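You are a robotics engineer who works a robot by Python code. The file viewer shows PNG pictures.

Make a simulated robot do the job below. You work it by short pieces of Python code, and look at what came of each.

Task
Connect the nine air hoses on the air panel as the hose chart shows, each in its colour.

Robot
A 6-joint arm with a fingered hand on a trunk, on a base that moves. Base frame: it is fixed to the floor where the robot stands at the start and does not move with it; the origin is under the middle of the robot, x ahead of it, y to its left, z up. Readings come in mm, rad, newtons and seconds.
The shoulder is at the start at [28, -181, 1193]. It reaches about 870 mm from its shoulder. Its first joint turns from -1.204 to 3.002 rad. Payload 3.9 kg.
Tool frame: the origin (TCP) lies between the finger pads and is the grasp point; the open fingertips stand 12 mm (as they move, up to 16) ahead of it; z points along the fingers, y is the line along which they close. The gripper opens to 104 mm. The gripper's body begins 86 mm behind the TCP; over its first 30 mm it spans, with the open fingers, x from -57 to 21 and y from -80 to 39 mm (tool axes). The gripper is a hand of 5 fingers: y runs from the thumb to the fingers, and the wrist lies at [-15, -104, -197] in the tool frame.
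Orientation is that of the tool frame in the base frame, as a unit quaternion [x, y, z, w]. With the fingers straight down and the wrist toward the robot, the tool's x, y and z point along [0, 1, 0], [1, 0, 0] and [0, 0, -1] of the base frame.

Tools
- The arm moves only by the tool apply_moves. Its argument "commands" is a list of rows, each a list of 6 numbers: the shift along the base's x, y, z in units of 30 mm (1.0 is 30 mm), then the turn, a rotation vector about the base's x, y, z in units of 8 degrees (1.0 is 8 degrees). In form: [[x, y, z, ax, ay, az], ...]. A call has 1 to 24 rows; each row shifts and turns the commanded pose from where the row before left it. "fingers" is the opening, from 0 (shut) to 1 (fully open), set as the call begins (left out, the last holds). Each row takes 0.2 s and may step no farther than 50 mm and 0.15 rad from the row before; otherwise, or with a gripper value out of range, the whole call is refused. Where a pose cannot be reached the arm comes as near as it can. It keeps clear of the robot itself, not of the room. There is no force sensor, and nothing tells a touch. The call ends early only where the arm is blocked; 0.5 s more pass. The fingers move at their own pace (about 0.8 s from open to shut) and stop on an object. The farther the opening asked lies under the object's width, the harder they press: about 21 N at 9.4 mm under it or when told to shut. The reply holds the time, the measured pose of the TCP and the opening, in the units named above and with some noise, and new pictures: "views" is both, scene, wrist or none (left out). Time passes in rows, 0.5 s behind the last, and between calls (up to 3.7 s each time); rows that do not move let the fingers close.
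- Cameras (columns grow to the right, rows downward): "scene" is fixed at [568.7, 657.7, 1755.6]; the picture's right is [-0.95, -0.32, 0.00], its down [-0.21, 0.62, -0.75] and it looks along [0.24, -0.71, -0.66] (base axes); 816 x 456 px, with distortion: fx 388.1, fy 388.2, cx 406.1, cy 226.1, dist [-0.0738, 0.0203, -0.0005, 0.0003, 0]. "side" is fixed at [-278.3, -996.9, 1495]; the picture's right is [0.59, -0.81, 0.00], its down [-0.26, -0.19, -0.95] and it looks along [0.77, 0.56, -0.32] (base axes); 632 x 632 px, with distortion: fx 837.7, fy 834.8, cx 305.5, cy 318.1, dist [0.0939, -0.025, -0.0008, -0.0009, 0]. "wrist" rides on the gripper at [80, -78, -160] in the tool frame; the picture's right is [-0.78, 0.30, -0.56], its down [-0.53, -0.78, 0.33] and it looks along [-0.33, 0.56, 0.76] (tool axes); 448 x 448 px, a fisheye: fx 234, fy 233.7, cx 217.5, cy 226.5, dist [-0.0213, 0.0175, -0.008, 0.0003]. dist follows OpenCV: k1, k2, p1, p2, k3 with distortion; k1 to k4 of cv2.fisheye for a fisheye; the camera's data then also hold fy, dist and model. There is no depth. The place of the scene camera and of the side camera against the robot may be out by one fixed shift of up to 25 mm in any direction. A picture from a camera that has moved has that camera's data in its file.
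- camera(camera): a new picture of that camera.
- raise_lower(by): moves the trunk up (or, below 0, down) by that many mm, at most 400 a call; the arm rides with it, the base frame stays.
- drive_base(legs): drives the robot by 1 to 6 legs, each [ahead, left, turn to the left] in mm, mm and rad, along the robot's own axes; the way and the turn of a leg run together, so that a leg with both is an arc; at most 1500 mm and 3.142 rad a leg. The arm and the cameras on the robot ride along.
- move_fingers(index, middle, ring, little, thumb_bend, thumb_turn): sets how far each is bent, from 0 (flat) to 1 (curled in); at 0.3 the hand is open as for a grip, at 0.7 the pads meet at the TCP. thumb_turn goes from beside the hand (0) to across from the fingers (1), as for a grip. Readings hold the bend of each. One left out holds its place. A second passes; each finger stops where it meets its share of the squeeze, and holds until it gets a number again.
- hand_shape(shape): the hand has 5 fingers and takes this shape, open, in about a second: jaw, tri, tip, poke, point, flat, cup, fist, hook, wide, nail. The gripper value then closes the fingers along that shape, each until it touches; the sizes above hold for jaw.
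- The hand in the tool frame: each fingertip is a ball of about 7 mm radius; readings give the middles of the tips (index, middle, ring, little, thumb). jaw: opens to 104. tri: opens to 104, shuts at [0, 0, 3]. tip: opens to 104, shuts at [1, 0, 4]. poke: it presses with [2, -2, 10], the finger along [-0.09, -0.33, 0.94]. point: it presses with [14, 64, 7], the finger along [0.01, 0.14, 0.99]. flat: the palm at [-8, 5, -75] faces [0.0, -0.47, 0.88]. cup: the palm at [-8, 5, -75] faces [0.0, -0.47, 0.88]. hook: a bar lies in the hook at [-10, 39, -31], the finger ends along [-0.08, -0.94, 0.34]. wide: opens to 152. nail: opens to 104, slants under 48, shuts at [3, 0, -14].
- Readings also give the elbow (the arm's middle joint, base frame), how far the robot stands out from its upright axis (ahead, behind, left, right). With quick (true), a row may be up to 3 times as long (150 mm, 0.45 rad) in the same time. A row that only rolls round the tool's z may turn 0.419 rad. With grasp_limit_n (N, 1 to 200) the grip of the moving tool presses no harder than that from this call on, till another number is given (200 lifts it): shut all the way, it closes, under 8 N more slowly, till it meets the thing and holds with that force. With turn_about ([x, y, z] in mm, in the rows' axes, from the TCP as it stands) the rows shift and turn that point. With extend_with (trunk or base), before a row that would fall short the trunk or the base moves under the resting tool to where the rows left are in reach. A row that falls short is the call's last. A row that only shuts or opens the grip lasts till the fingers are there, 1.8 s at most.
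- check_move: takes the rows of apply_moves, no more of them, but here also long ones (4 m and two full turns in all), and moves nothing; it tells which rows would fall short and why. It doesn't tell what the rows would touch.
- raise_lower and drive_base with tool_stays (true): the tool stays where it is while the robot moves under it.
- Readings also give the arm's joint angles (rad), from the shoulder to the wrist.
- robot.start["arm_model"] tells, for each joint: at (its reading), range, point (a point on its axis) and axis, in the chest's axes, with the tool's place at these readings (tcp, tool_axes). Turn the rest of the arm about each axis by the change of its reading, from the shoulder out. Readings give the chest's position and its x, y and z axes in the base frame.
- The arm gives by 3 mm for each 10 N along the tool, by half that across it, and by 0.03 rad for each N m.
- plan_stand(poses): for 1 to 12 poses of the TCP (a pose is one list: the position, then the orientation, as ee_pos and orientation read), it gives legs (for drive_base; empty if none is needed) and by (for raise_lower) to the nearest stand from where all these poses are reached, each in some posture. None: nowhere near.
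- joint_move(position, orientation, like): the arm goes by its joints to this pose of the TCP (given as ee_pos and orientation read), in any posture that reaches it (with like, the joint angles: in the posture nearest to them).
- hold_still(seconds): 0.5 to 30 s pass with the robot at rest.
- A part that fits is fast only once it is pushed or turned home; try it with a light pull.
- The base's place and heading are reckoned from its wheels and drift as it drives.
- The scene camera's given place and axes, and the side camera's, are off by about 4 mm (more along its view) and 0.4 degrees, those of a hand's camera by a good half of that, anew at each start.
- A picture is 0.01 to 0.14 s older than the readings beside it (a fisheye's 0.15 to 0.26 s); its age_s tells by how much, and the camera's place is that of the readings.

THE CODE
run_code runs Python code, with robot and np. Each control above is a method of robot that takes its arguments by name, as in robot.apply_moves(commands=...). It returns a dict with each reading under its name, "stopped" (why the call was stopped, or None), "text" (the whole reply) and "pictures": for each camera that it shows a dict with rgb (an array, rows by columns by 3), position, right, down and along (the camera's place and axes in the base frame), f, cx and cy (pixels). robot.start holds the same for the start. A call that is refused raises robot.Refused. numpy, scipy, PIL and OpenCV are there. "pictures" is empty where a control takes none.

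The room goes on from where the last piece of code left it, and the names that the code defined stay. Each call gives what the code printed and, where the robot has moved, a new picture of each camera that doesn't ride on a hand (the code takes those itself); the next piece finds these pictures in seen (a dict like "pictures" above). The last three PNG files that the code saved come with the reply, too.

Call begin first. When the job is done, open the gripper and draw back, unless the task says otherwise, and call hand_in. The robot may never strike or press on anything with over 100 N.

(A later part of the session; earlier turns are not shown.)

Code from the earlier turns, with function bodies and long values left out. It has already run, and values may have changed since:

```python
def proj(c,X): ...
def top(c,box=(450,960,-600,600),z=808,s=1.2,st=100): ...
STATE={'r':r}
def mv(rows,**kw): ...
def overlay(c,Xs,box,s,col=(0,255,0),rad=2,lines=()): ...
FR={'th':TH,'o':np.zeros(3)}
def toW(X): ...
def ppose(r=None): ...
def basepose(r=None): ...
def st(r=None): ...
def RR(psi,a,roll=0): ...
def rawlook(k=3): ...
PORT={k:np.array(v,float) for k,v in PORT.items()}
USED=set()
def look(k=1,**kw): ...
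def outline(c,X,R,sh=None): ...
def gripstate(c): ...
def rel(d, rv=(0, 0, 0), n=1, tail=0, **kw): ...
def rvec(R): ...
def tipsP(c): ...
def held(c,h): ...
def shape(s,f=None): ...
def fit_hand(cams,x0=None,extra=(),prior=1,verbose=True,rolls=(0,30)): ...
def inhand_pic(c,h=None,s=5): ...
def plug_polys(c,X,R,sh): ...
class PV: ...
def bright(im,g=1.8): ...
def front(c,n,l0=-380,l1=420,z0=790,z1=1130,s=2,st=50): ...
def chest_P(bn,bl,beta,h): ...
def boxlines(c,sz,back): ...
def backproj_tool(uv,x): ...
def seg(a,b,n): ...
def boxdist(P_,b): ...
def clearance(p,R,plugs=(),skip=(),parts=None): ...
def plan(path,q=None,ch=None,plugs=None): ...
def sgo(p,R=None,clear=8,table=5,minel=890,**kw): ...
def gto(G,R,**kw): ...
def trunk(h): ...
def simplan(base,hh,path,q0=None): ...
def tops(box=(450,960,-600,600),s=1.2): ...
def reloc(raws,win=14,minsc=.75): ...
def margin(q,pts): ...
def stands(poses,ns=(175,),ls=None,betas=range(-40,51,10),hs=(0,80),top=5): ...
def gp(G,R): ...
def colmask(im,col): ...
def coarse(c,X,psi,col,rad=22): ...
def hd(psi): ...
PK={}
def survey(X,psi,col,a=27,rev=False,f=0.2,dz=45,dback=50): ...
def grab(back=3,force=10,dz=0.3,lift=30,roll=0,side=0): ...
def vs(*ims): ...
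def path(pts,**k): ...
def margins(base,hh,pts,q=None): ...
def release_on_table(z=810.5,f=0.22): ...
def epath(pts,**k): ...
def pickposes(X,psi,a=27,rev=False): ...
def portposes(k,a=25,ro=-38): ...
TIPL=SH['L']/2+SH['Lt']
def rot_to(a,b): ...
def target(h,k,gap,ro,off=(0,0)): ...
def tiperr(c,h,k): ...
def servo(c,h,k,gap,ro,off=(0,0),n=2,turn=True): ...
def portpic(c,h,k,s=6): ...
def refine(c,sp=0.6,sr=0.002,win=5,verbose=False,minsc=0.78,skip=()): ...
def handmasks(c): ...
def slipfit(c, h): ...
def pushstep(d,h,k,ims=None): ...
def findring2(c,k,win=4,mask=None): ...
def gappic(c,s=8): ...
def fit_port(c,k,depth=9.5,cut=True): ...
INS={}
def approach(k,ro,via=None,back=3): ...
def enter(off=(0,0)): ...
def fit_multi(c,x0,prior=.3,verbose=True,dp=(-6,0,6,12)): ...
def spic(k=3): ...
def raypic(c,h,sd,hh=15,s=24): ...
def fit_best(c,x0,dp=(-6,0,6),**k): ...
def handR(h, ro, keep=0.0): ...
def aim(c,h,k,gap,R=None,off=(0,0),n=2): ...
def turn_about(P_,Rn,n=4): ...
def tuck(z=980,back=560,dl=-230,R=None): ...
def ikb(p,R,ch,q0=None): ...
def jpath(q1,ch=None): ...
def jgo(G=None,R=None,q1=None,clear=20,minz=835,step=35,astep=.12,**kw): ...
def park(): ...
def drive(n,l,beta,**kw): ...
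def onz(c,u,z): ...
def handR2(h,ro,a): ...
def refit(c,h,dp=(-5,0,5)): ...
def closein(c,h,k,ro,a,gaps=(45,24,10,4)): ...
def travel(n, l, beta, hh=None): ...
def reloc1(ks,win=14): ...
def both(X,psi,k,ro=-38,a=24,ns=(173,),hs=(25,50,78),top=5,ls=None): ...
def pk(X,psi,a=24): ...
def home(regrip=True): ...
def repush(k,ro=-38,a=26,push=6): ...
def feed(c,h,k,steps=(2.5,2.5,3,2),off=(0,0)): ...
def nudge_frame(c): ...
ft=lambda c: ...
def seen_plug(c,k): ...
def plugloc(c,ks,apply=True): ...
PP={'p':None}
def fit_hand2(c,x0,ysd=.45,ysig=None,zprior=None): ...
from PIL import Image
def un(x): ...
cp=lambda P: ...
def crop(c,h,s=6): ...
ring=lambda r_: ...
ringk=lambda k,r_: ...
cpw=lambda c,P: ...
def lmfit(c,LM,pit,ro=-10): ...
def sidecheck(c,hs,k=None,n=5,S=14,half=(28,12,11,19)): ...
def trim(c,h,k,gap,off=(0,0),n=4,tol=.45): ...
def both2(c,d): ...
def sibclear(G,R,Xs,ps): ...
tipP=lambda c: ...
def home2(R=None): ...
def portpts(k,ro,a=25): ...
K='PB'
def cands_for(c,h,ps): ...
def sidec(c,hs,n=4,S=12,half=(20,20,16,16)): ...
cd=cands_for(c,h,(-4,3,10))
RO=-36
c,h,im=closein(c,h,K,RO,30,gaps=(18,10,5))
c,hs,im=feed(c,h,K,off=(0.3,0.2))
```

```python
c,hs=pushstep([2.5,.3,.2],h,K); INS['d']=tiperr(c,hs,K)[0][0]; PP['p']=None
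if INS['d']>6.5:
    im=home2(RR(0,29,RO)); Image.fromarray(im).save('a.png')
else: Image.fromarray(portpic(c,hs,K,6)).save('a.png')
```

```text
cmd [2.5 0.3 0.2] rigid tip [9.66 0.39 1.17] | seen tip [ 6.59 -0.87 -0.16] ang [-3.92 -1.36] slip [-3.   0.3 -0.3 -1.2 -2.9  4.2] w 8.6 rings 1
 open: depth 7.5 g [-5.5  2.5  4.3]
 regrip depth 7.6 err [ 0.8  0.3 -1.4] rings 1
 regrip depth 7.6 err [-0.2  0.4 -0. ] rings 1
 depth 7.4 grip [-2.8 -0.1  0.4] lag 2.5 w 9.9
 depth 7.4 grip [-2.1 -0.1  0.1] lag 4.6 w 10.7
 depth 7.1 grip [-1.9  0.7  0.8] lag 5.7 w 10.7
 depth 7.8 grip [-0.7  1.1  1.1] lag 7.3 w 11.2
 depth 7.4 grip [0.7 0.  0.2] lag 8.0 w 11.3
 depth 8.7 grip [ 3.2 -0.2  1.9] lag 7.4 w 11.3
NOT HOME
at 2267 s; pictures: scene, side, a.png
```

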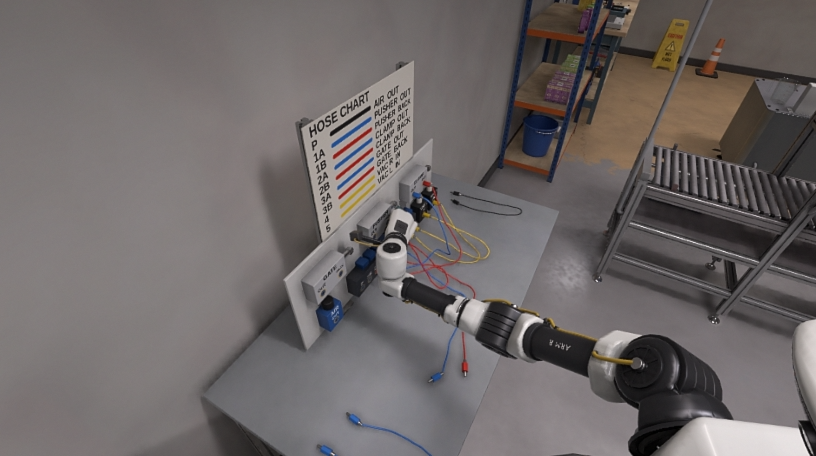

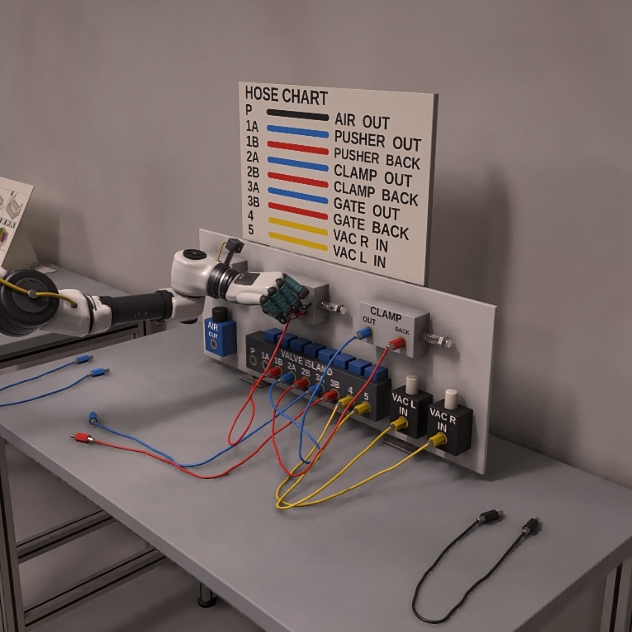

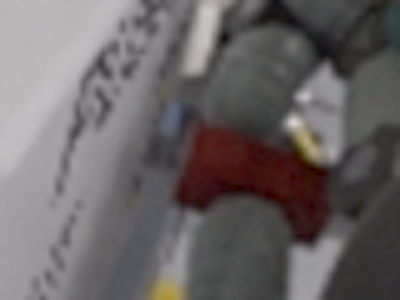

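```python
mv([[0]*6]*2,fingers=0.2); rel([-8,0,0],n=2); c=look(3); print(len(c['ob']),c['tp']-c['rp'],STATE['r']['joint angles'])
x,rms,(Xp,Rp,_)=fit_port(c,K,8); print(x.round(1),rms,gripstate(c)-Xp,(tipsP(c)-Xp).round(1))
Image.fromarray(np.vstack([bright(overlay(c,[],(160,225,260,295),9,lines=L_),1.7) for L_ in ([],[ringk(K,11.6)]+outline(c,Xp,Rp))])).save('b.png')
Image.fromarray(both2(c,x[0])).save('a.png')
```

```text
1 [-0.16  0.47 -0.52] [0.567, 0.649, 0.0, 0.838, -0.829, -1.094, 1.955]
[ 7.4 -0.2  0.1 -0.2  1.8 15.4] 6.417116263971254 [-0.52 -0.88 -0.36] [[  0.4 -15.4  10.3]
 [ -1.4  13.7 -11. ]]
at 2271 s; pictures: scene, side, b.png, a.png
```

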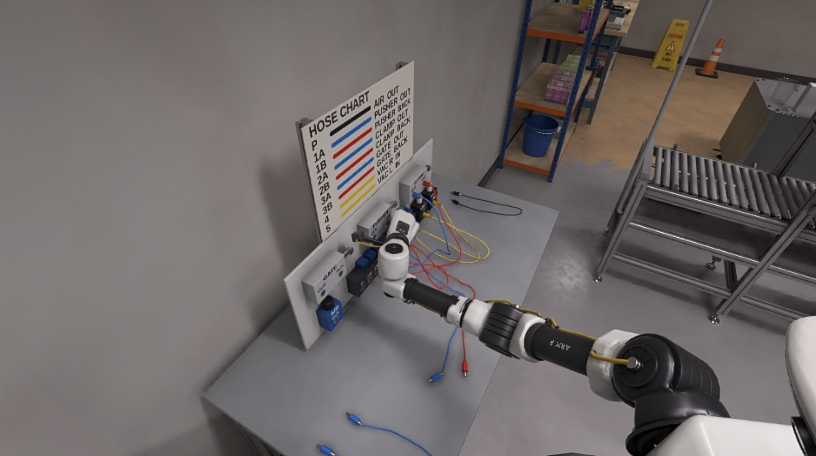

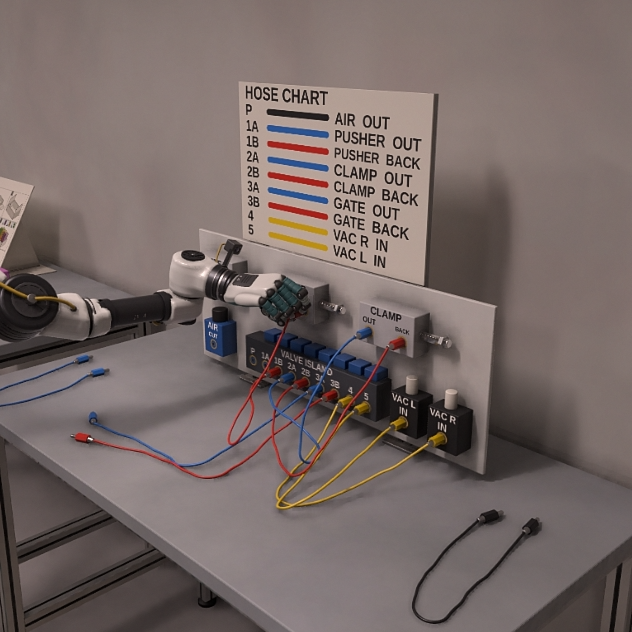

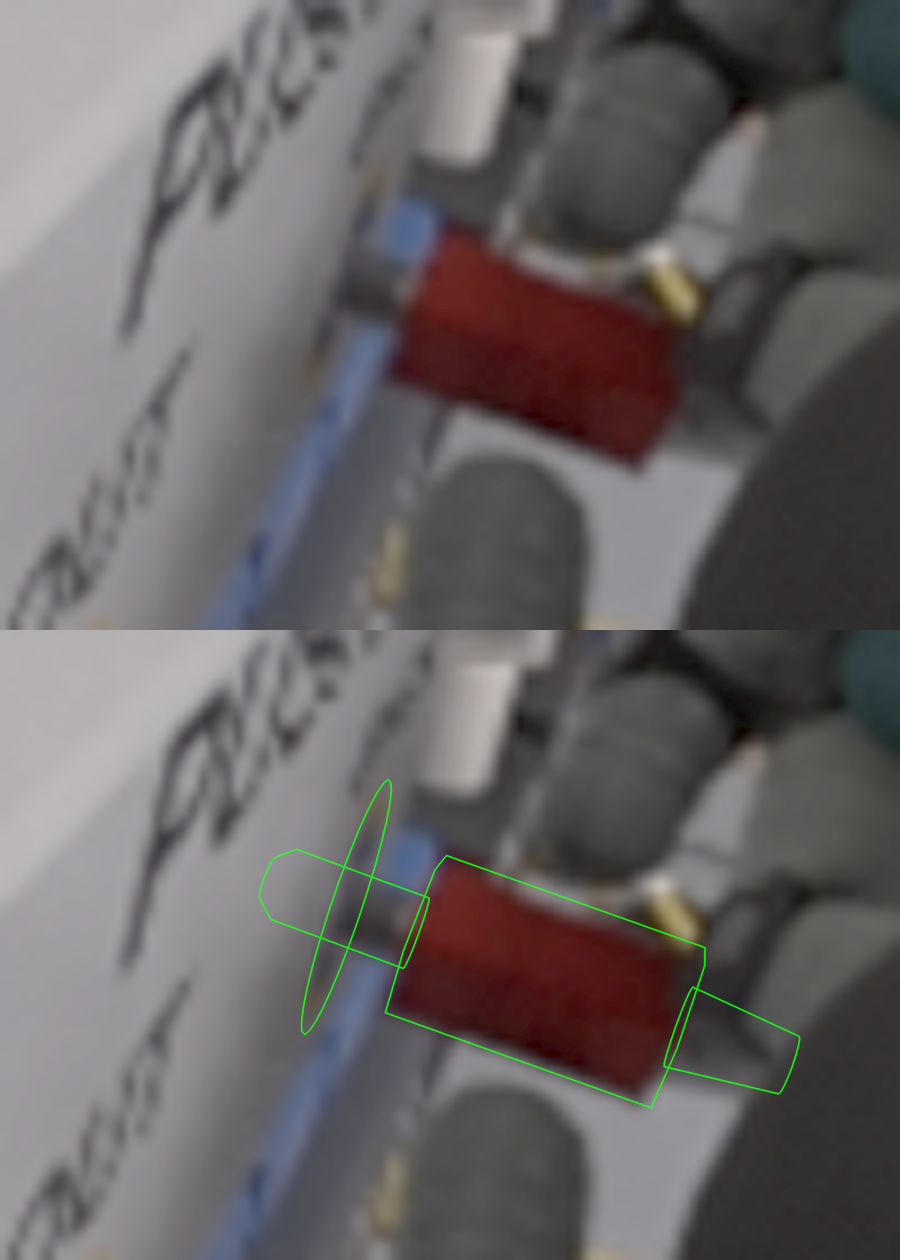

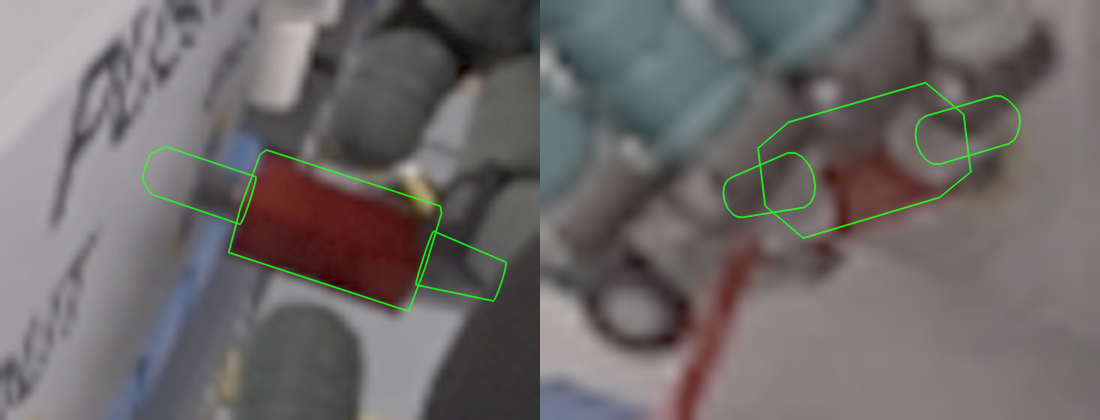

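```python
T=Xp*[1,0,0]+PORT[K]*[0,1,1]+[-5.5,-.5,-1.8]
for i in range(3):
    e=T-gripstate(c); print(e.round(1))
    if np.abs(e[1:]).max()<.9 and abs(e[0])<1.5: break
    rel(e*.9,n=2); c=look(1)
mv([[0]*6]*2,fingers=0.0,grasp_limit_n=200); c=look(1); i1=both2(c,7.4); print(gripstate(c)-PORT[K],c['width'])
rel([1,.5,2.3],n=2); c=look(1); i2=both2(c,7.4); print(gripstate(c)-PORT[K],c['width'],fit_port(c,K,8)[0].round(1))
Image.fromarray(np.vstack([i1,i2])).save('a.png')
```

```text
[-5.   0.5 -0.7]
[0.1 0.3 0.5]
[-23.36  -0.49  -1.79] 11.1
[-22.49   0.13  -0.25] 10.1 [ 7.4 -0.3  0.3 -0.9  0.6  7.4]
at 2277 s; pictures: scene, side, a.png
```

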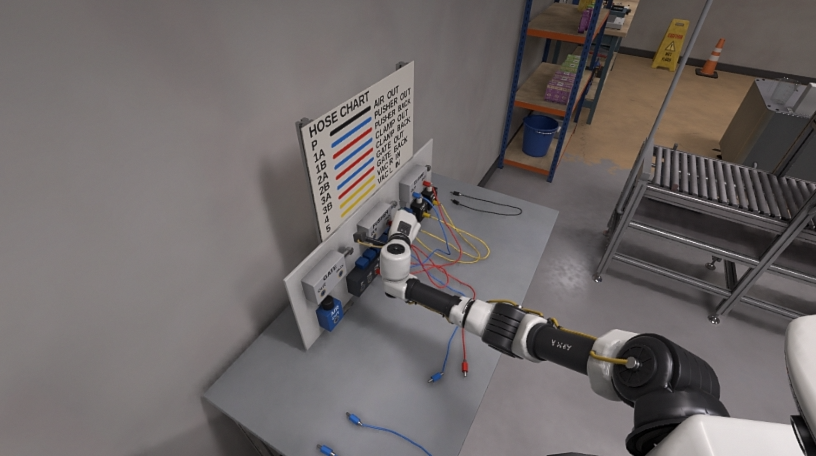

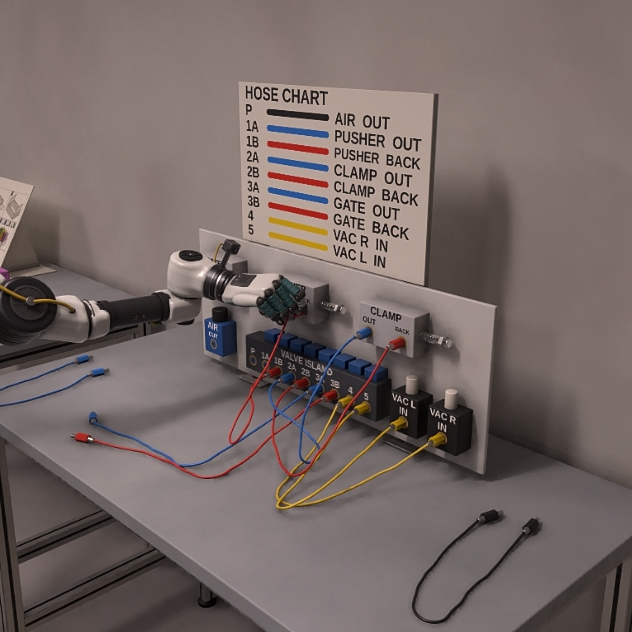

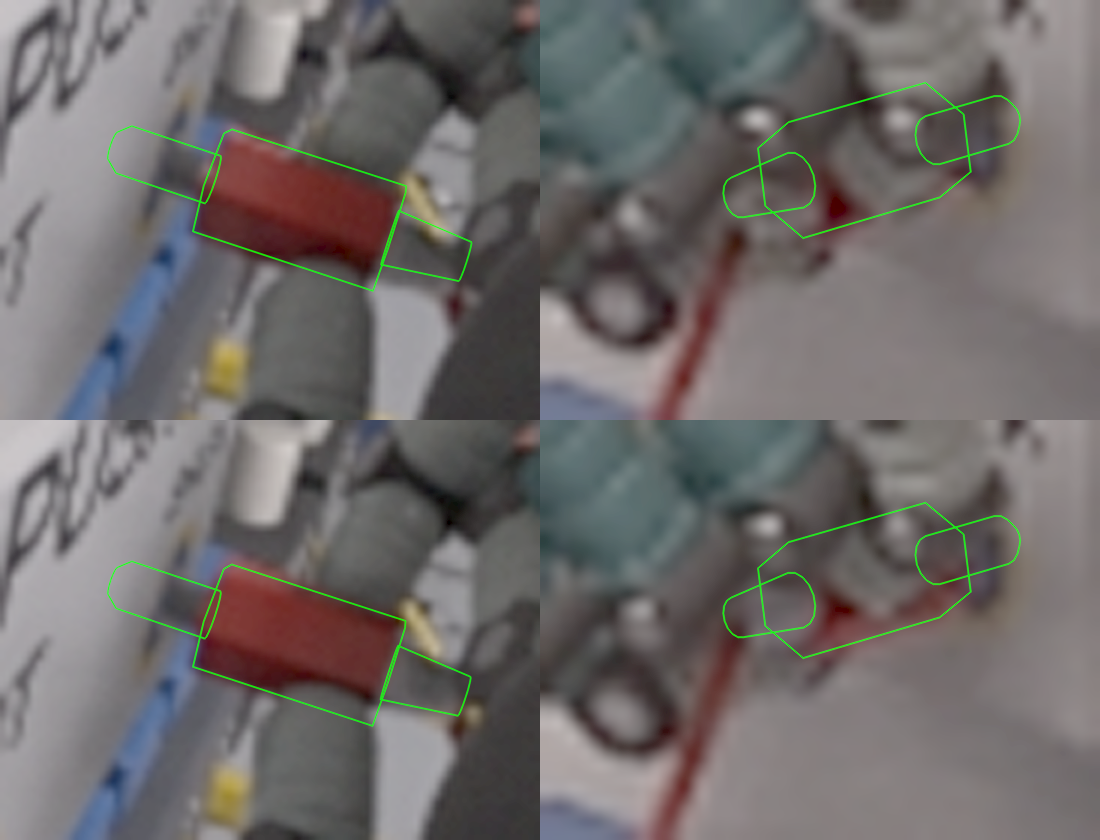

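```python
rel([.5,.3,1.2],n=1); INS.update(k=K,d=7.5); INS['in']=True
im=home(regrip=False); Image.fromarray(im).save('a.png')
```

```text
depth 7.8 grip [-3.6  0.9 -0. ] lag -0.0 w 9.4
 depth 7.8 grip [-3.6  1.   0. ] lag 1.8 w 9.5
 depth 9.1 grip [-2.9  0.1 -0.5] lag 2.3 w 9.5
 depth 13.6 grip [-3.1  1.4  0.2] lag 2.0 w 9.6
 depth 13.6 grip [-2.5 -0.   0.3] lag 4.3 w 9.8
 after light pull 13.6
PB FINAL [13.82 -0.4   0.35 -0.63  2.72] 6.1 rings 1
at 2295 s; pictures: scene, side, a.png
```

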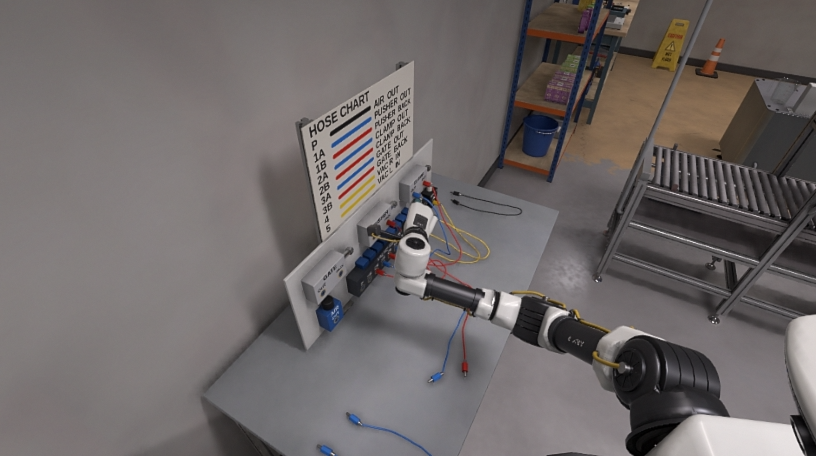

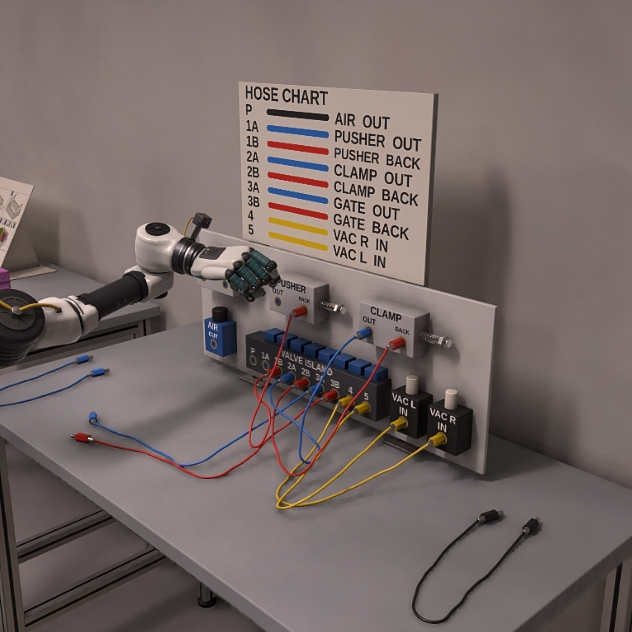

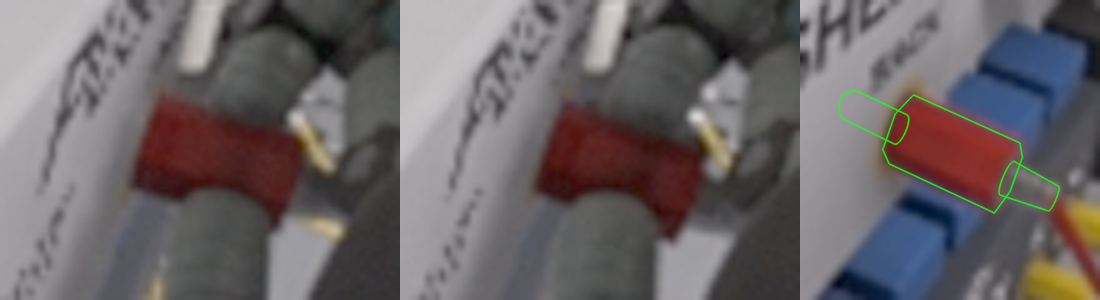

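```python
FR['o'][2]=0
def home2(R=None,sag=1.8,lift=3.0):
    k=INS['k']; d=INS['d']; assert INS['in']
    rel([-1.2,0,0]); mv([[0]*6]*2,fingers=0.19); c=look(1); R=c['tR'] if R is None else R
    x,rms,(Xp,Rp,_)=fit_port(c,k,d); Gt=(c['tips'][0]+c['tips'][4])/2; T=lambda Xp:Xp*[1,0,0]+PORT[k]*[0,1,1]+[-5.5,-.3,-sag]
    print(' open: depth',round(x[0],1),'g',(gripstate(c)-Xp).round(1))
    rel(T(Xp)-R@Gt-c['tp'],rvec(R@c['tR'].T),n=3)
    for i in range(3):
        c=look(1); x,rms,(Xp,Rp,_)=fit_port(c,k,x[0]); e=T(Xp)-gripstate(c); print(' regrip depth',round(x[0],1),'err',e.round(1),'rings',len(c['ob']))
        if np.abs(e[1:]).max()<1.0 and abs(e[0])<2: break
        if i<2: rel(e*.9,n=2); e=e*0
    mv([[0]*6]*2,fingers=0.0,grasp_limit_n=200); rel([1.2,.5+e[1]*.7,lift+e[2]*.7],n=2)
    INS['d']=x[0]; im=home(regrip=False); FR['o'][2]=0; return im
P_=[gp(G,R) for G,R in pk((725,475),0,24)[1:]]+[gp((830,430,860),RR(15,24))]
print(stands(P_,ns=(60,100,140,170),ls=np.arange(700,901,40),betas=range(10,31,5),hs=(30,50,78),top=8))
```

```text
[(np.float64(2.19), 170, 860, 15, 78, [0.4, 0.5, 1.1, -0.1, -1.1, 1.7]), (np.float64(2.16), 140, 860, 20, 78, [0.4, 0.6, 1.0, -0.1, -1.0, 1.7]), (np.float64(2.11), 140, 820, 20, 78, [0.4, 0.5, 1.1, -0.2, -1.1, 1.7]), (np.float64(2.1), 170, 900, 15, 78, [0.4, 0.6, 1.0, -0.1, -1.0, 1.6]), (np.float64(2.05), 140, 860, 15, 50, [0.5, 0.5, 1.0, -0.1, -1.1, 1.6]), (np.float64(2.0), 170, 900, 10, 50, [0.6, 0.5, 1.0, -0.1, -1.1, 1.5]), (np.float64(2.0), 170, 860, 20, 78, [0.3, 0.6, 1.2, -0.0, -1.1, 1.8]), (np.float64(1.98), 170, 820, 20, 78, [0.3, 0.6, 1.3, -0.1, -1.2, 1.8])]
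at 2295 s; pictures: none, as the robot has not moved
```

```python
gto((720,130,1050),RR(10,25,-10),fingers=0.2); gto((700,220,990),RR(20,22,0)); drive(125,820,20); st()
TILT=24.; im=survey((725,475),0,'blue',a=24); Image.fromarray(im).save('a.png'); Image.fromarray(top(PK['c'],(480,900,300,680),804,2,50)).save('b.png')
```

```text
Traceback (most recent call last):
  File "code277", line 1, in <module>
    gto((720,130,1050),RR(10,25,-10),fingers=0.2); gto((700,220,990),RR(20,22,0)); drive(125,820,20); st()
    ~~~^^^^^^^^^^^^^^^^^^^^^^^^^^^^^^^^^^^^^^^^^^
  File "code50", line 23, in gto
    def gto(G,R,**kw): return sgo(np.array(G,float)-R@GN,R,**kw)
                              ~~~^^^^^^^^^^^^^^^^^^^^^^^^^^^^^^^
  File "code50", line 19, in sgo
    if o is None or o['clear'][0]<clear or o['table']<table or o['elbow']<minel or o['q2']<-0.2: raise Exception(f'unsafe/unreachable {np.round(p)} {o}')
                                                                                                 ^^^^^^^^^^^^^^^^^^^^^^^^^^^^^^^^^^^^^^^^^^^^^^^^^^^^^^^^
Exception: unsafe/unreachable [ 724.  128. 1036.] None
at 2295 s; pictures: none, as the robot has not moved
```

```python
print(ppose()[0]); drive(125,820,20); st()
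jgo((690,470,920),RR(3,24),fingers=0.2)
TILT=24.; im=survey((725,475),0,'blue',a=24); Image.fromarray(im).save('a.png'); Image.fromarray(top(PK['c'],(480,900,300,680),804,2,50)).save('b.png')
```

```text
[ 823.77   29.42 1058.9 ]
base [125.3 822.2  20.7]
tcp [ 777.24  309.55 1060.3 ] w 22.2 q [ 0.3   0.79  1.36 -0.57 -1.4   1.81] elbow [ 369.98  468.74 1059.1 ] trunk -375.0
plug [723.91 477.27 806.9 ] -5.9 score 0.99 rms [3.6] | free [723.96 477.11 806.5 ] -6.0 [-0.18 -3.71] rings 0
at 2302 s; pictures: scene, side, a.png, b.png
```

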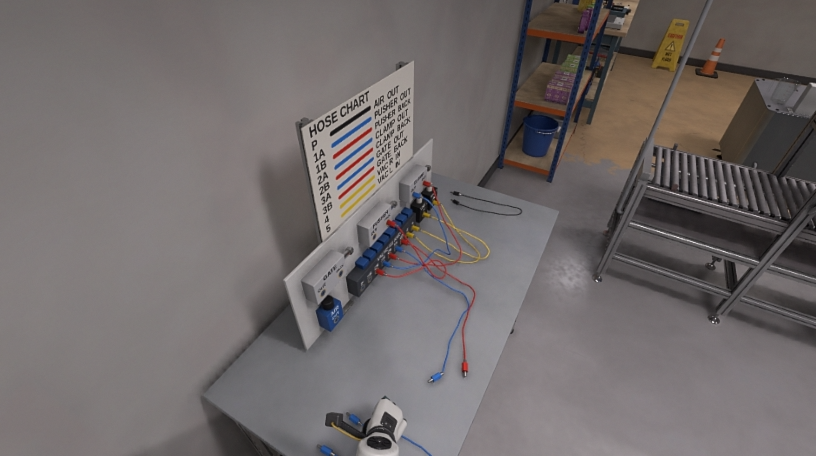

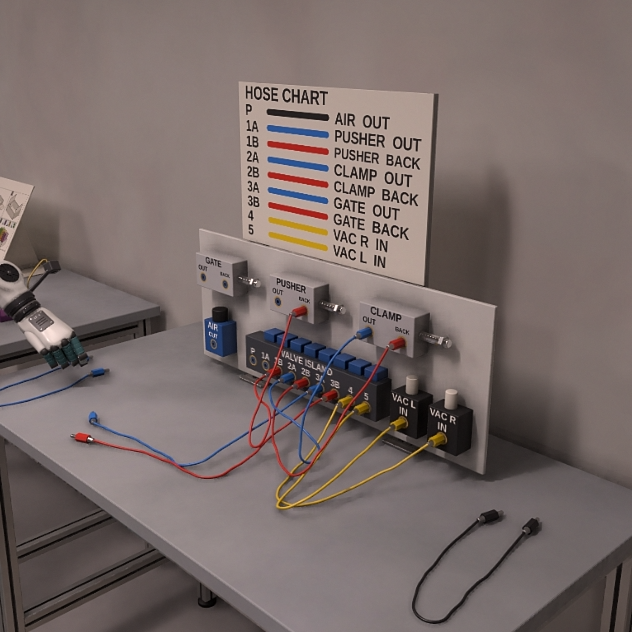

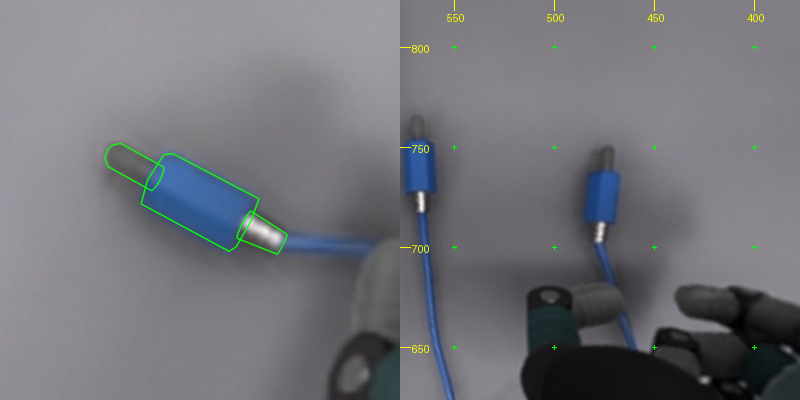

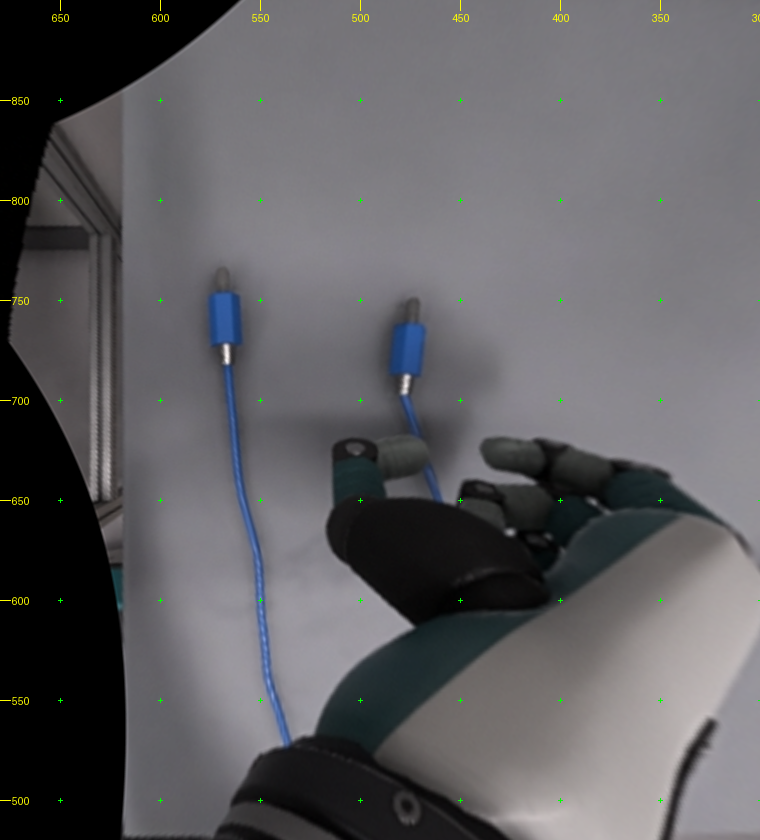

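```python
im=grab(back=3,force=10,dz=0); h=refit(PK['c2'],dict(x=[3,0,-2,0,0,0])); h0=h; K='1A'; RO=-38
A=((795,450,850),RR(0,24)); B=((815,350,855),RR(-5,24)); C=((820,200,860),RR(-5,24))
print(margins(basepose(),78,[A,B]),margins((170,680,22),78,[B,C]),margins((172,513,24),50,[C]))
assert path([A,B],step=14); drive(168,670,22,tool_stays=True); assert path([C],step=14); drive(171,513,24,tool_stays=True); trunk(50)
reloc([rawlook(1)]); c=look(2); h=refit(c,h); print(c['width'])
Image.fromarray(np.hstack([crop(PK['c2'],h0),crop(c,h)])).save('a.png')
```

```text
tips before [[ -1.52 -18.26   0.15]
 [ -1.41  17.94   1.81]] after [ -1.68 -13.17   1.07  -1.69  12.43   1.36] w 11.3
width 10.6
fit [ 1.3 -0.  -3.9  2.2  3.7 -5.7] [3.53, 3.53, 3.76] tip spread [0.  0.1 3.4]
['2.3[0.4, 0.5, 1.1, -0.3, -1.3, 2.0]', '1.2[0.6, 0.6, 0.7, -0.3, -1.1, 2.0]'] ['2.2[0.4, 0.4, 1.2, -0.4, -1.5, 2.1]', '1.9[0.3, 0.7, 1.0, -0.1, -1.2, 2.0]'] ['1.9[0.4, 0.4, 1.4, -0.3, -1.6, 2.1]']
base [167.6 670.5  21.8]
base [165.8 519.1  23.5]
too few rings [[]]
fit [ 1.1 -0.1 -4.5  1.3 -0.2 -4.5] [2.95, 2.96, 3.0] tip spread [0.  0.1 1.2]
10.6
at 2329 s; pictures: scene, side, a.png
```

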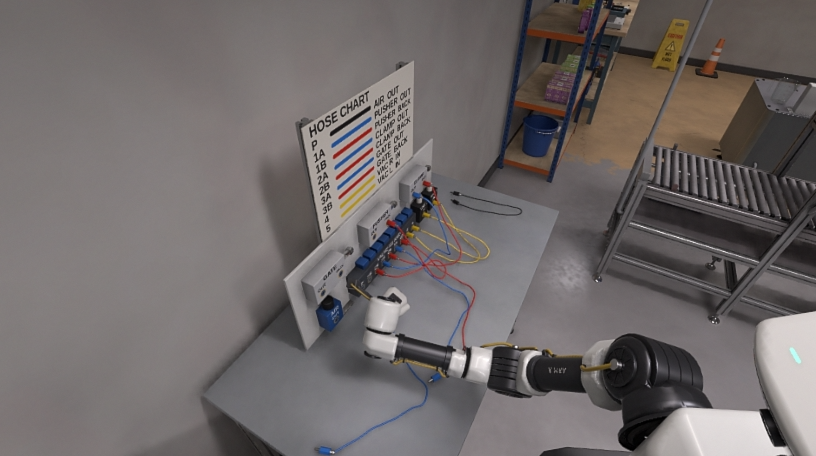

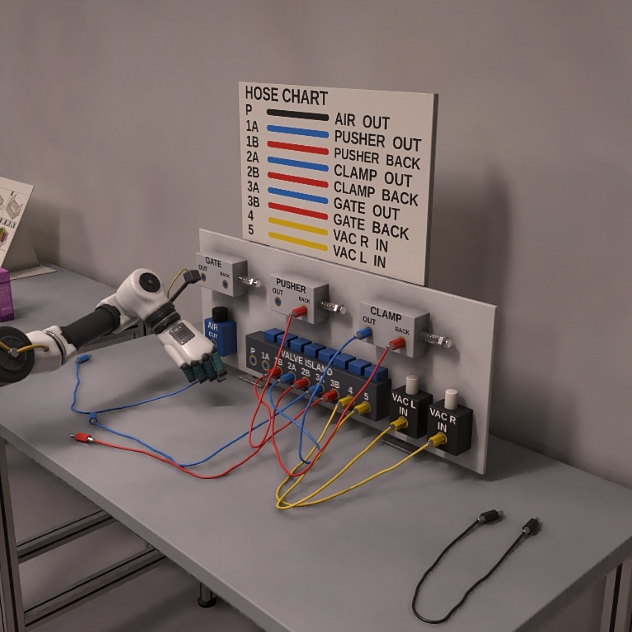

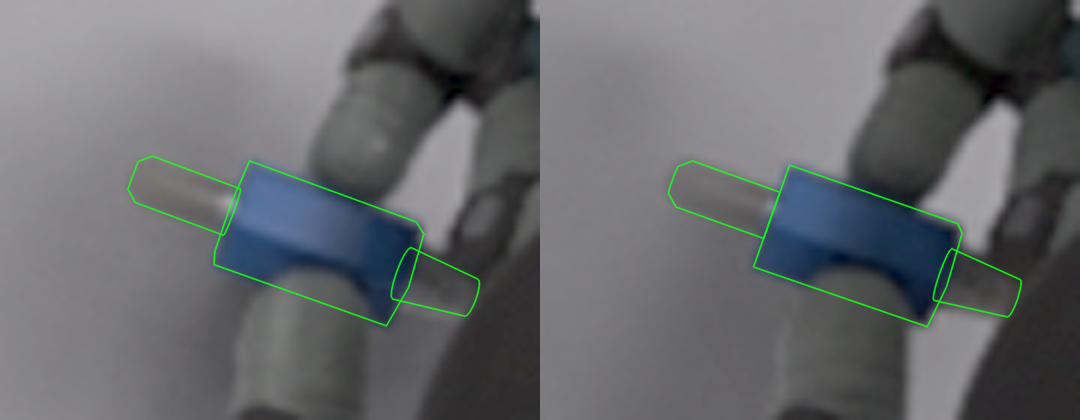

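```python
assert path([((825,185,835),RR(0,24))],step=12); release_on_table(812)
gto((770,175,880),RR(10,28)); reloc([rawlook(1)])
TILT=28.; im=survey((826,185),0,'blue',a=28); Image.fromarray(im).save('a.png')
for ro in (-38,-44,-50):
    print(ro,[(a_,clearance(*gp(PORT[K]+[9-TIPL-5,0,0],RR(0,a_,ro)),USED)[:2]) for a_ in (28,30)],margins(basepose(),50,portpts(K,ro,29)))
```

```text
reloc [-4.18 -2.5 ] -0.47 [3] maxres 0.15
reloc [-0.08 -0.5 ] 0.12 [4] maxres 0.11
plug [822.59 181.36 806.9 ] -3.7 score 0.98 rms [3.7] | free [822.88 180.9  805.76] -3.6 [ 0.51 -5.12] rings 2
-38 [(28, [(9.5, 'index', 'plug1B'), (12.8, 'thumb', 'valve')]), (30, [(9.3, 'index', 'plug1B'), (12.8, 'thumb', 'valve')])] ['1.5[0.2, 0.4, 1.2, -1.0, -1.4, 2.1]', '1.0[0.6, 0.4, 0.6, -1.1, -1.2, 2.3]']
-44 [(28, [(11.7, 'cam', 'knob'), (12.3, 'index', 'plug1B')]), (30, [(12.2, 'index', 'plug1B'), (12.8, 'thumb', 'valve')])] ['0.9[0.2, 0.4, 1.1, -1.1, -1.4, 2.2]', '0.7[0.6, 0.4, 0.5, -1.3, -1.2, 2.4]']
-50 [(28, [(7.5, 'cam', 'air'), (11.7, 'cam', 'knob')]), (30, [(12.8, 'thumb', 'valve'), (13.2, 'cam', 'air')])] ['0.3[0.3, 0.4, 1.0, -1.2, -1.4, 2.2]', '0.1[0.7, 0.4, 0.3, -1.4, -1.2, 2.5]']
at 2338 s; pictures: scene, side, a.png
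```

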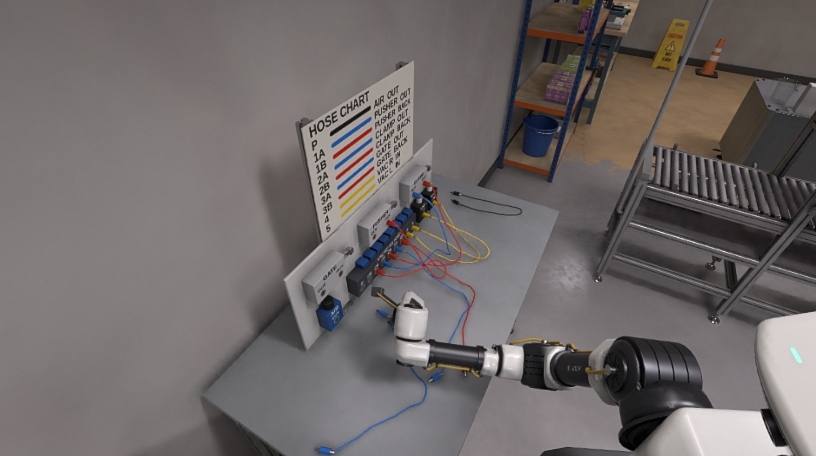

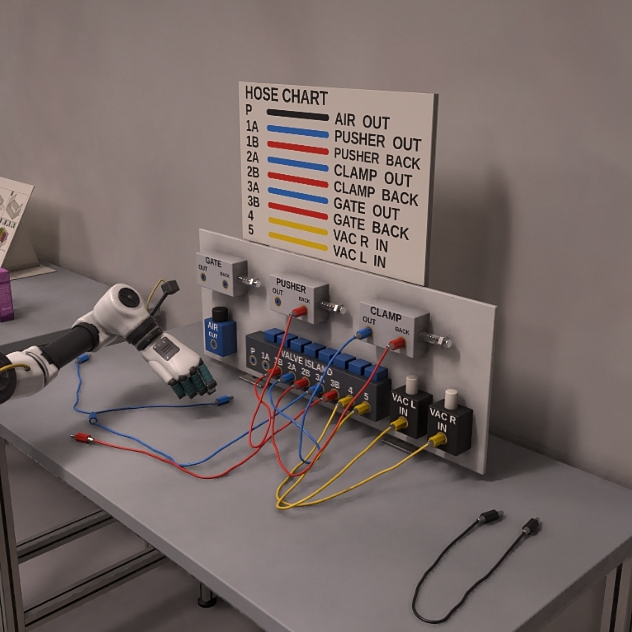

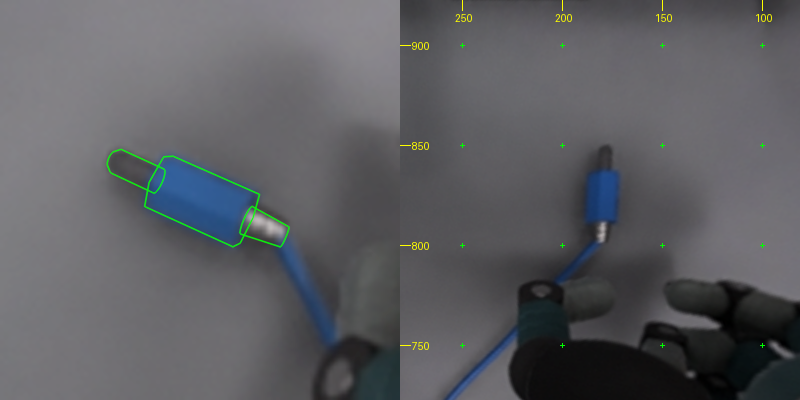

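```python
im=grab(back=4,force=10,dz=0); h=refit(PK['c2'],dict(x=[4,0,-2,0,0,0])); h0=h
assert path([((818,165,872),RR(0,28,-20)),((812,135,883),RR(0,29,RO))],step=12)
reloc([rawlook(1)]); c=look(2); h=refit(c,h); print(*tiperr(c,h,K),c['width'],len(c['ob']))
i0=np.hstack([crop(PK['c2'],h0),crop(c,h)])
c,h,im=closein(c,h,K,RO,29,gaps=(30,18,10,4)); Image.fromarray(im).save('a.png'); Image.fromarray(i0).save('b.png')
```

```text
tips before [[ -4.19 -16.97   1.12]
 [ -5.3   19.22   1.78]] after [-4.72 -9.1   1.21 -5.41 15.79  2.29] w 11.1
width 10.1
fit [  5.1   0.   -1.7   1.9   4.4 -10.3] [2.52, 2.55, 2.56] tip spread [0.  2.6 3.6]
reloc [-0.72 -0.87] 0.04 [3] maxres 0.04
reloc [-0.03 -0.  ] 0.0 [3] maxres 0.03
fit [  5.3   0.1  -2.7   4.2   3.8 -13.5] [4.09, 4.11, 4.12] tip spread [0.  0.1 0. ]
[-50.7   -0.23   7.03] [6.71 1.17] 10.0 3
clear at home [(7.5, 'thumb', 'valve'), (9.7, 'cam', 'knob')] plug axis [1.   0.05 0.07]
fit [  4.9   0.   -1.6   2.9   4.4 -12.6] [3.8, 3.81, 3.82] tip spread [0.  0.1 0. ]
30 err [-30.51   0.52   0.81] [2.26 5.04] rings 3 w 10.2
fit [  4.9   0.   -1.5   2.8   4.3 -12.5] [3.5, 3.5, 3.51] tip spread [0.  0.4 0.2]
18 err [-17.94   0.2   -0.41] [2.09 4.95] rings 3 w 10.2
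fit [  4.9   0.1  -1.5   3.    4.5 -12.2] [4.1, 4.11, 4.12] tip spread [0.  0.2 0.2]
10 err [-9.68  0.03  0.33] [2.35 5.06] rings 3 w 10.2
fit [  5.    0.1  -1.5   2.7   4.4 -12.6] [4.39] tip spread [0.]
4 err [-3.45 -0.22 -0.66] [2.11 5.06] rings 2 w 10.2
at 2358 s; pictures: scene, side, a.png, b.png
```

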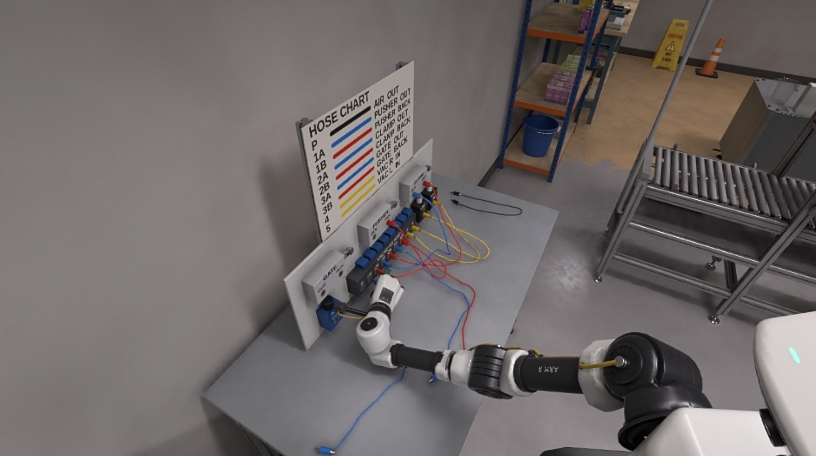

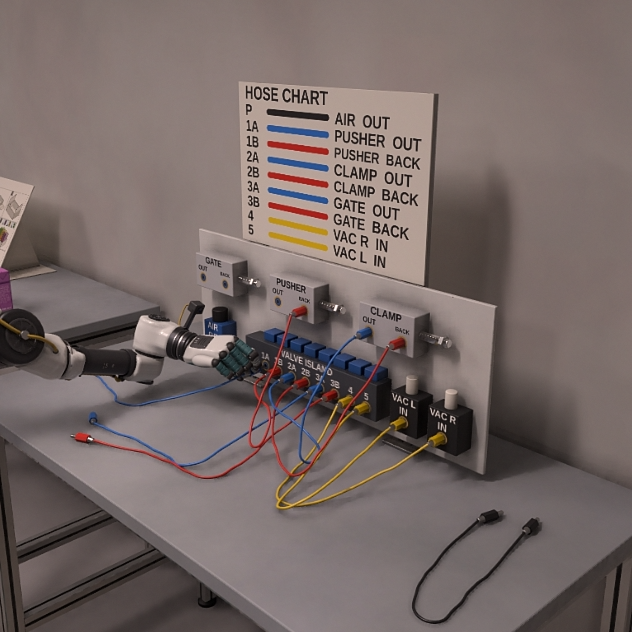

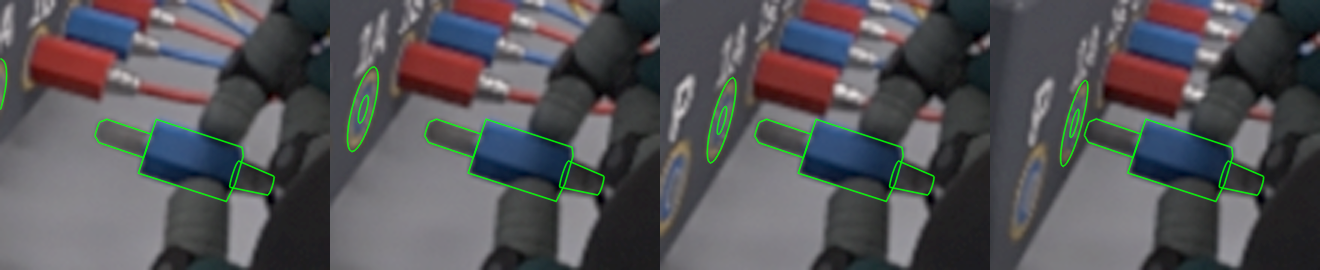

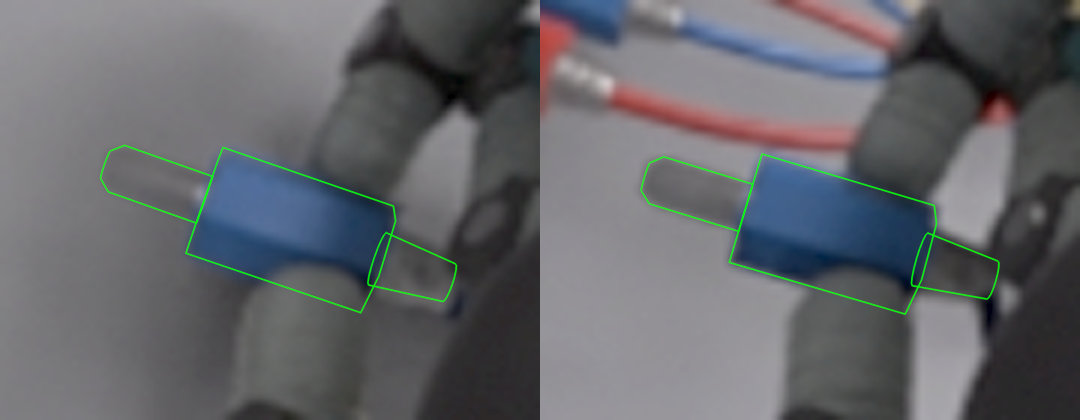

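```python
cd=cands_for(c,h,(-3,0.5,4.4))
def sidec2(c,hs,k,n=4,S=14,half=(28,10,11,17)):
    cs=spic(n); u=proj(cs,[PORT[k]])[0].round().astype(int); box=(u[0]-half[0],u[1]-half[2],u[0]+half[1],u[1]+half[3])
    ims=[bright(overlay(cs,[],box,S),2.4)]+[bright(overlay(cs,[],box,S,lines=[ringk(k,8)]+outline(cs,*held(c,hh))),2.4) for hh in hs]
    return np.hstack(ims) if len(ims)<4 else np.vstack([np.hstack(ims[:2]),np.hstack(ims[2:4])])
Image.fromarray(sidec2(c,cd,K)).save('a.png')
```

```text
[  4.5   0.   -1.5  -0.5  -3.  -12.6] 4.49 [-3.94 -3.41 -2.42] [-5.01  1.17]
[  4.6   0.1  -1.4   1.3   0.5 -12.5] 4.38 [-3.72 -1.71 -1.58] [-1.44  2.84]
[  5.    0.   -1.5   2.9   4.4 -13. ] 4.33 [-3.43 -0.2  -0.72] [2.23 4.92]
at 2360 s; pictures: scene, side, a.png
```

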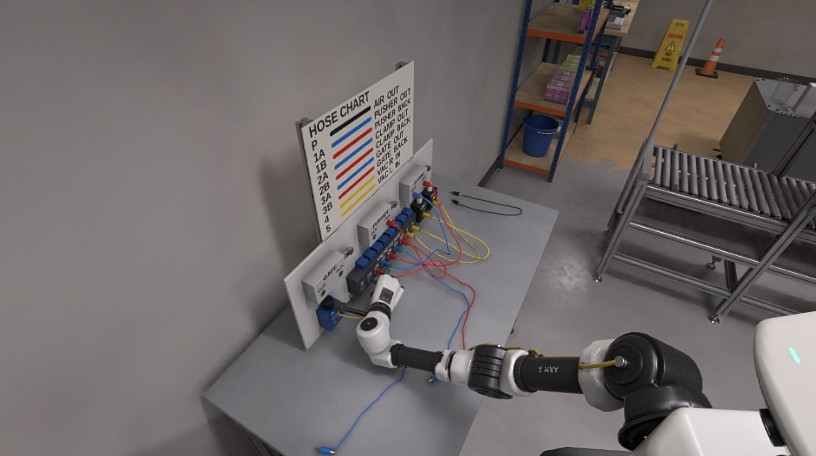

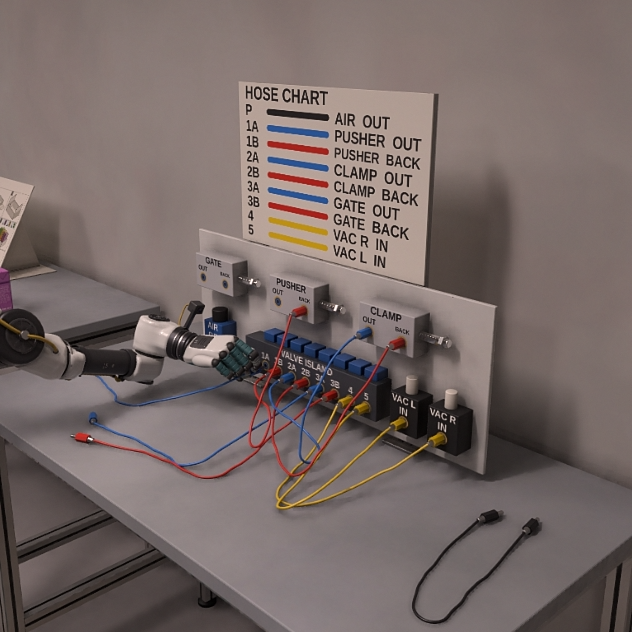

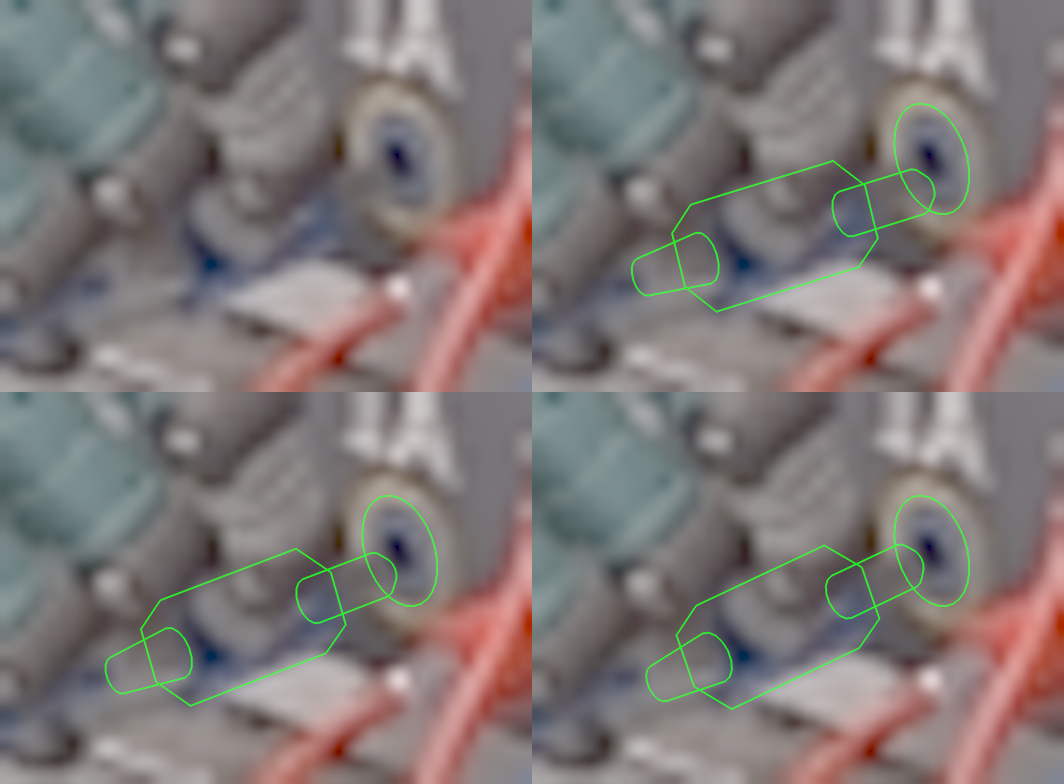

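```python
h=cands_for(c,h,(1.3,))[0]
e=tiperr(c,h,K)[0]; rel([0,-e[1],-e[2]],n=2); c=look(2); print(*tiperr(c,h,K))
c,hs,im=feed(c,h,K,off=(0,0),steps=(2.5,2.5,2.5,2)); Image.fromarray(im).save('a.png')
```

```text
[  4.8   0.   -1.6   1.5   1.3 -12.7] 4.35 [-3.54 -1.61 -1.46] [-0.79  3.34]
[-4.14 -0.24  1.33] [-0.81  3.52]
cmd [ 3.3  0.2 -1.1] rigid tip [ 0.12 -0.35 -0.19] | seen tip [ 0.01  1.14 -0.1 ] ang [1.55 4.05] slip [-0.1  0.4  0.2  1.5  1.8 -3.8] w 10.2 rings 2
cmd [2.5 0.  0. ] rigid tip [ 2.5  -0.07 -0.72] | seen tip [2.38 0.34 0.05] ang [0.24 5.21] slip [-0.1 -0.1 -0.  -0.2  1.9 -4.3] w 10.2 rings 2
cmd [ 2.5 -0.1  1.4] rigid tip [4.34 0.98 1.34] | seen tip [3.89 1.95 1.18] ang [1.92 2.42] slip [-0.4 -0.4  0.1  2.8  0.8 -1.8] w 10.1 rings 1
cmd [ 2.5 -0.7 -0.1] rigid tip [6.01 0.57 1.22] | seen tip [4.95 1.88 0.94] ang [3.08 2.35] slip [-1.  -0.5 -0.   3.7  1.4 -3. ] w 10.1 rings 2
cmd [ 2.  -0.3  0.1] rigid tip [ 8.4  -0.08  0.38] | seen tip [7.1  1.16 0.6 ] ang [2.77 3.23] slip [-1.2 -0.6  0.1  3.1  2.  -3.6] w 10.1 rings 1
in True 7.103511550028998
at 2368 s; pictures: scene, side
```

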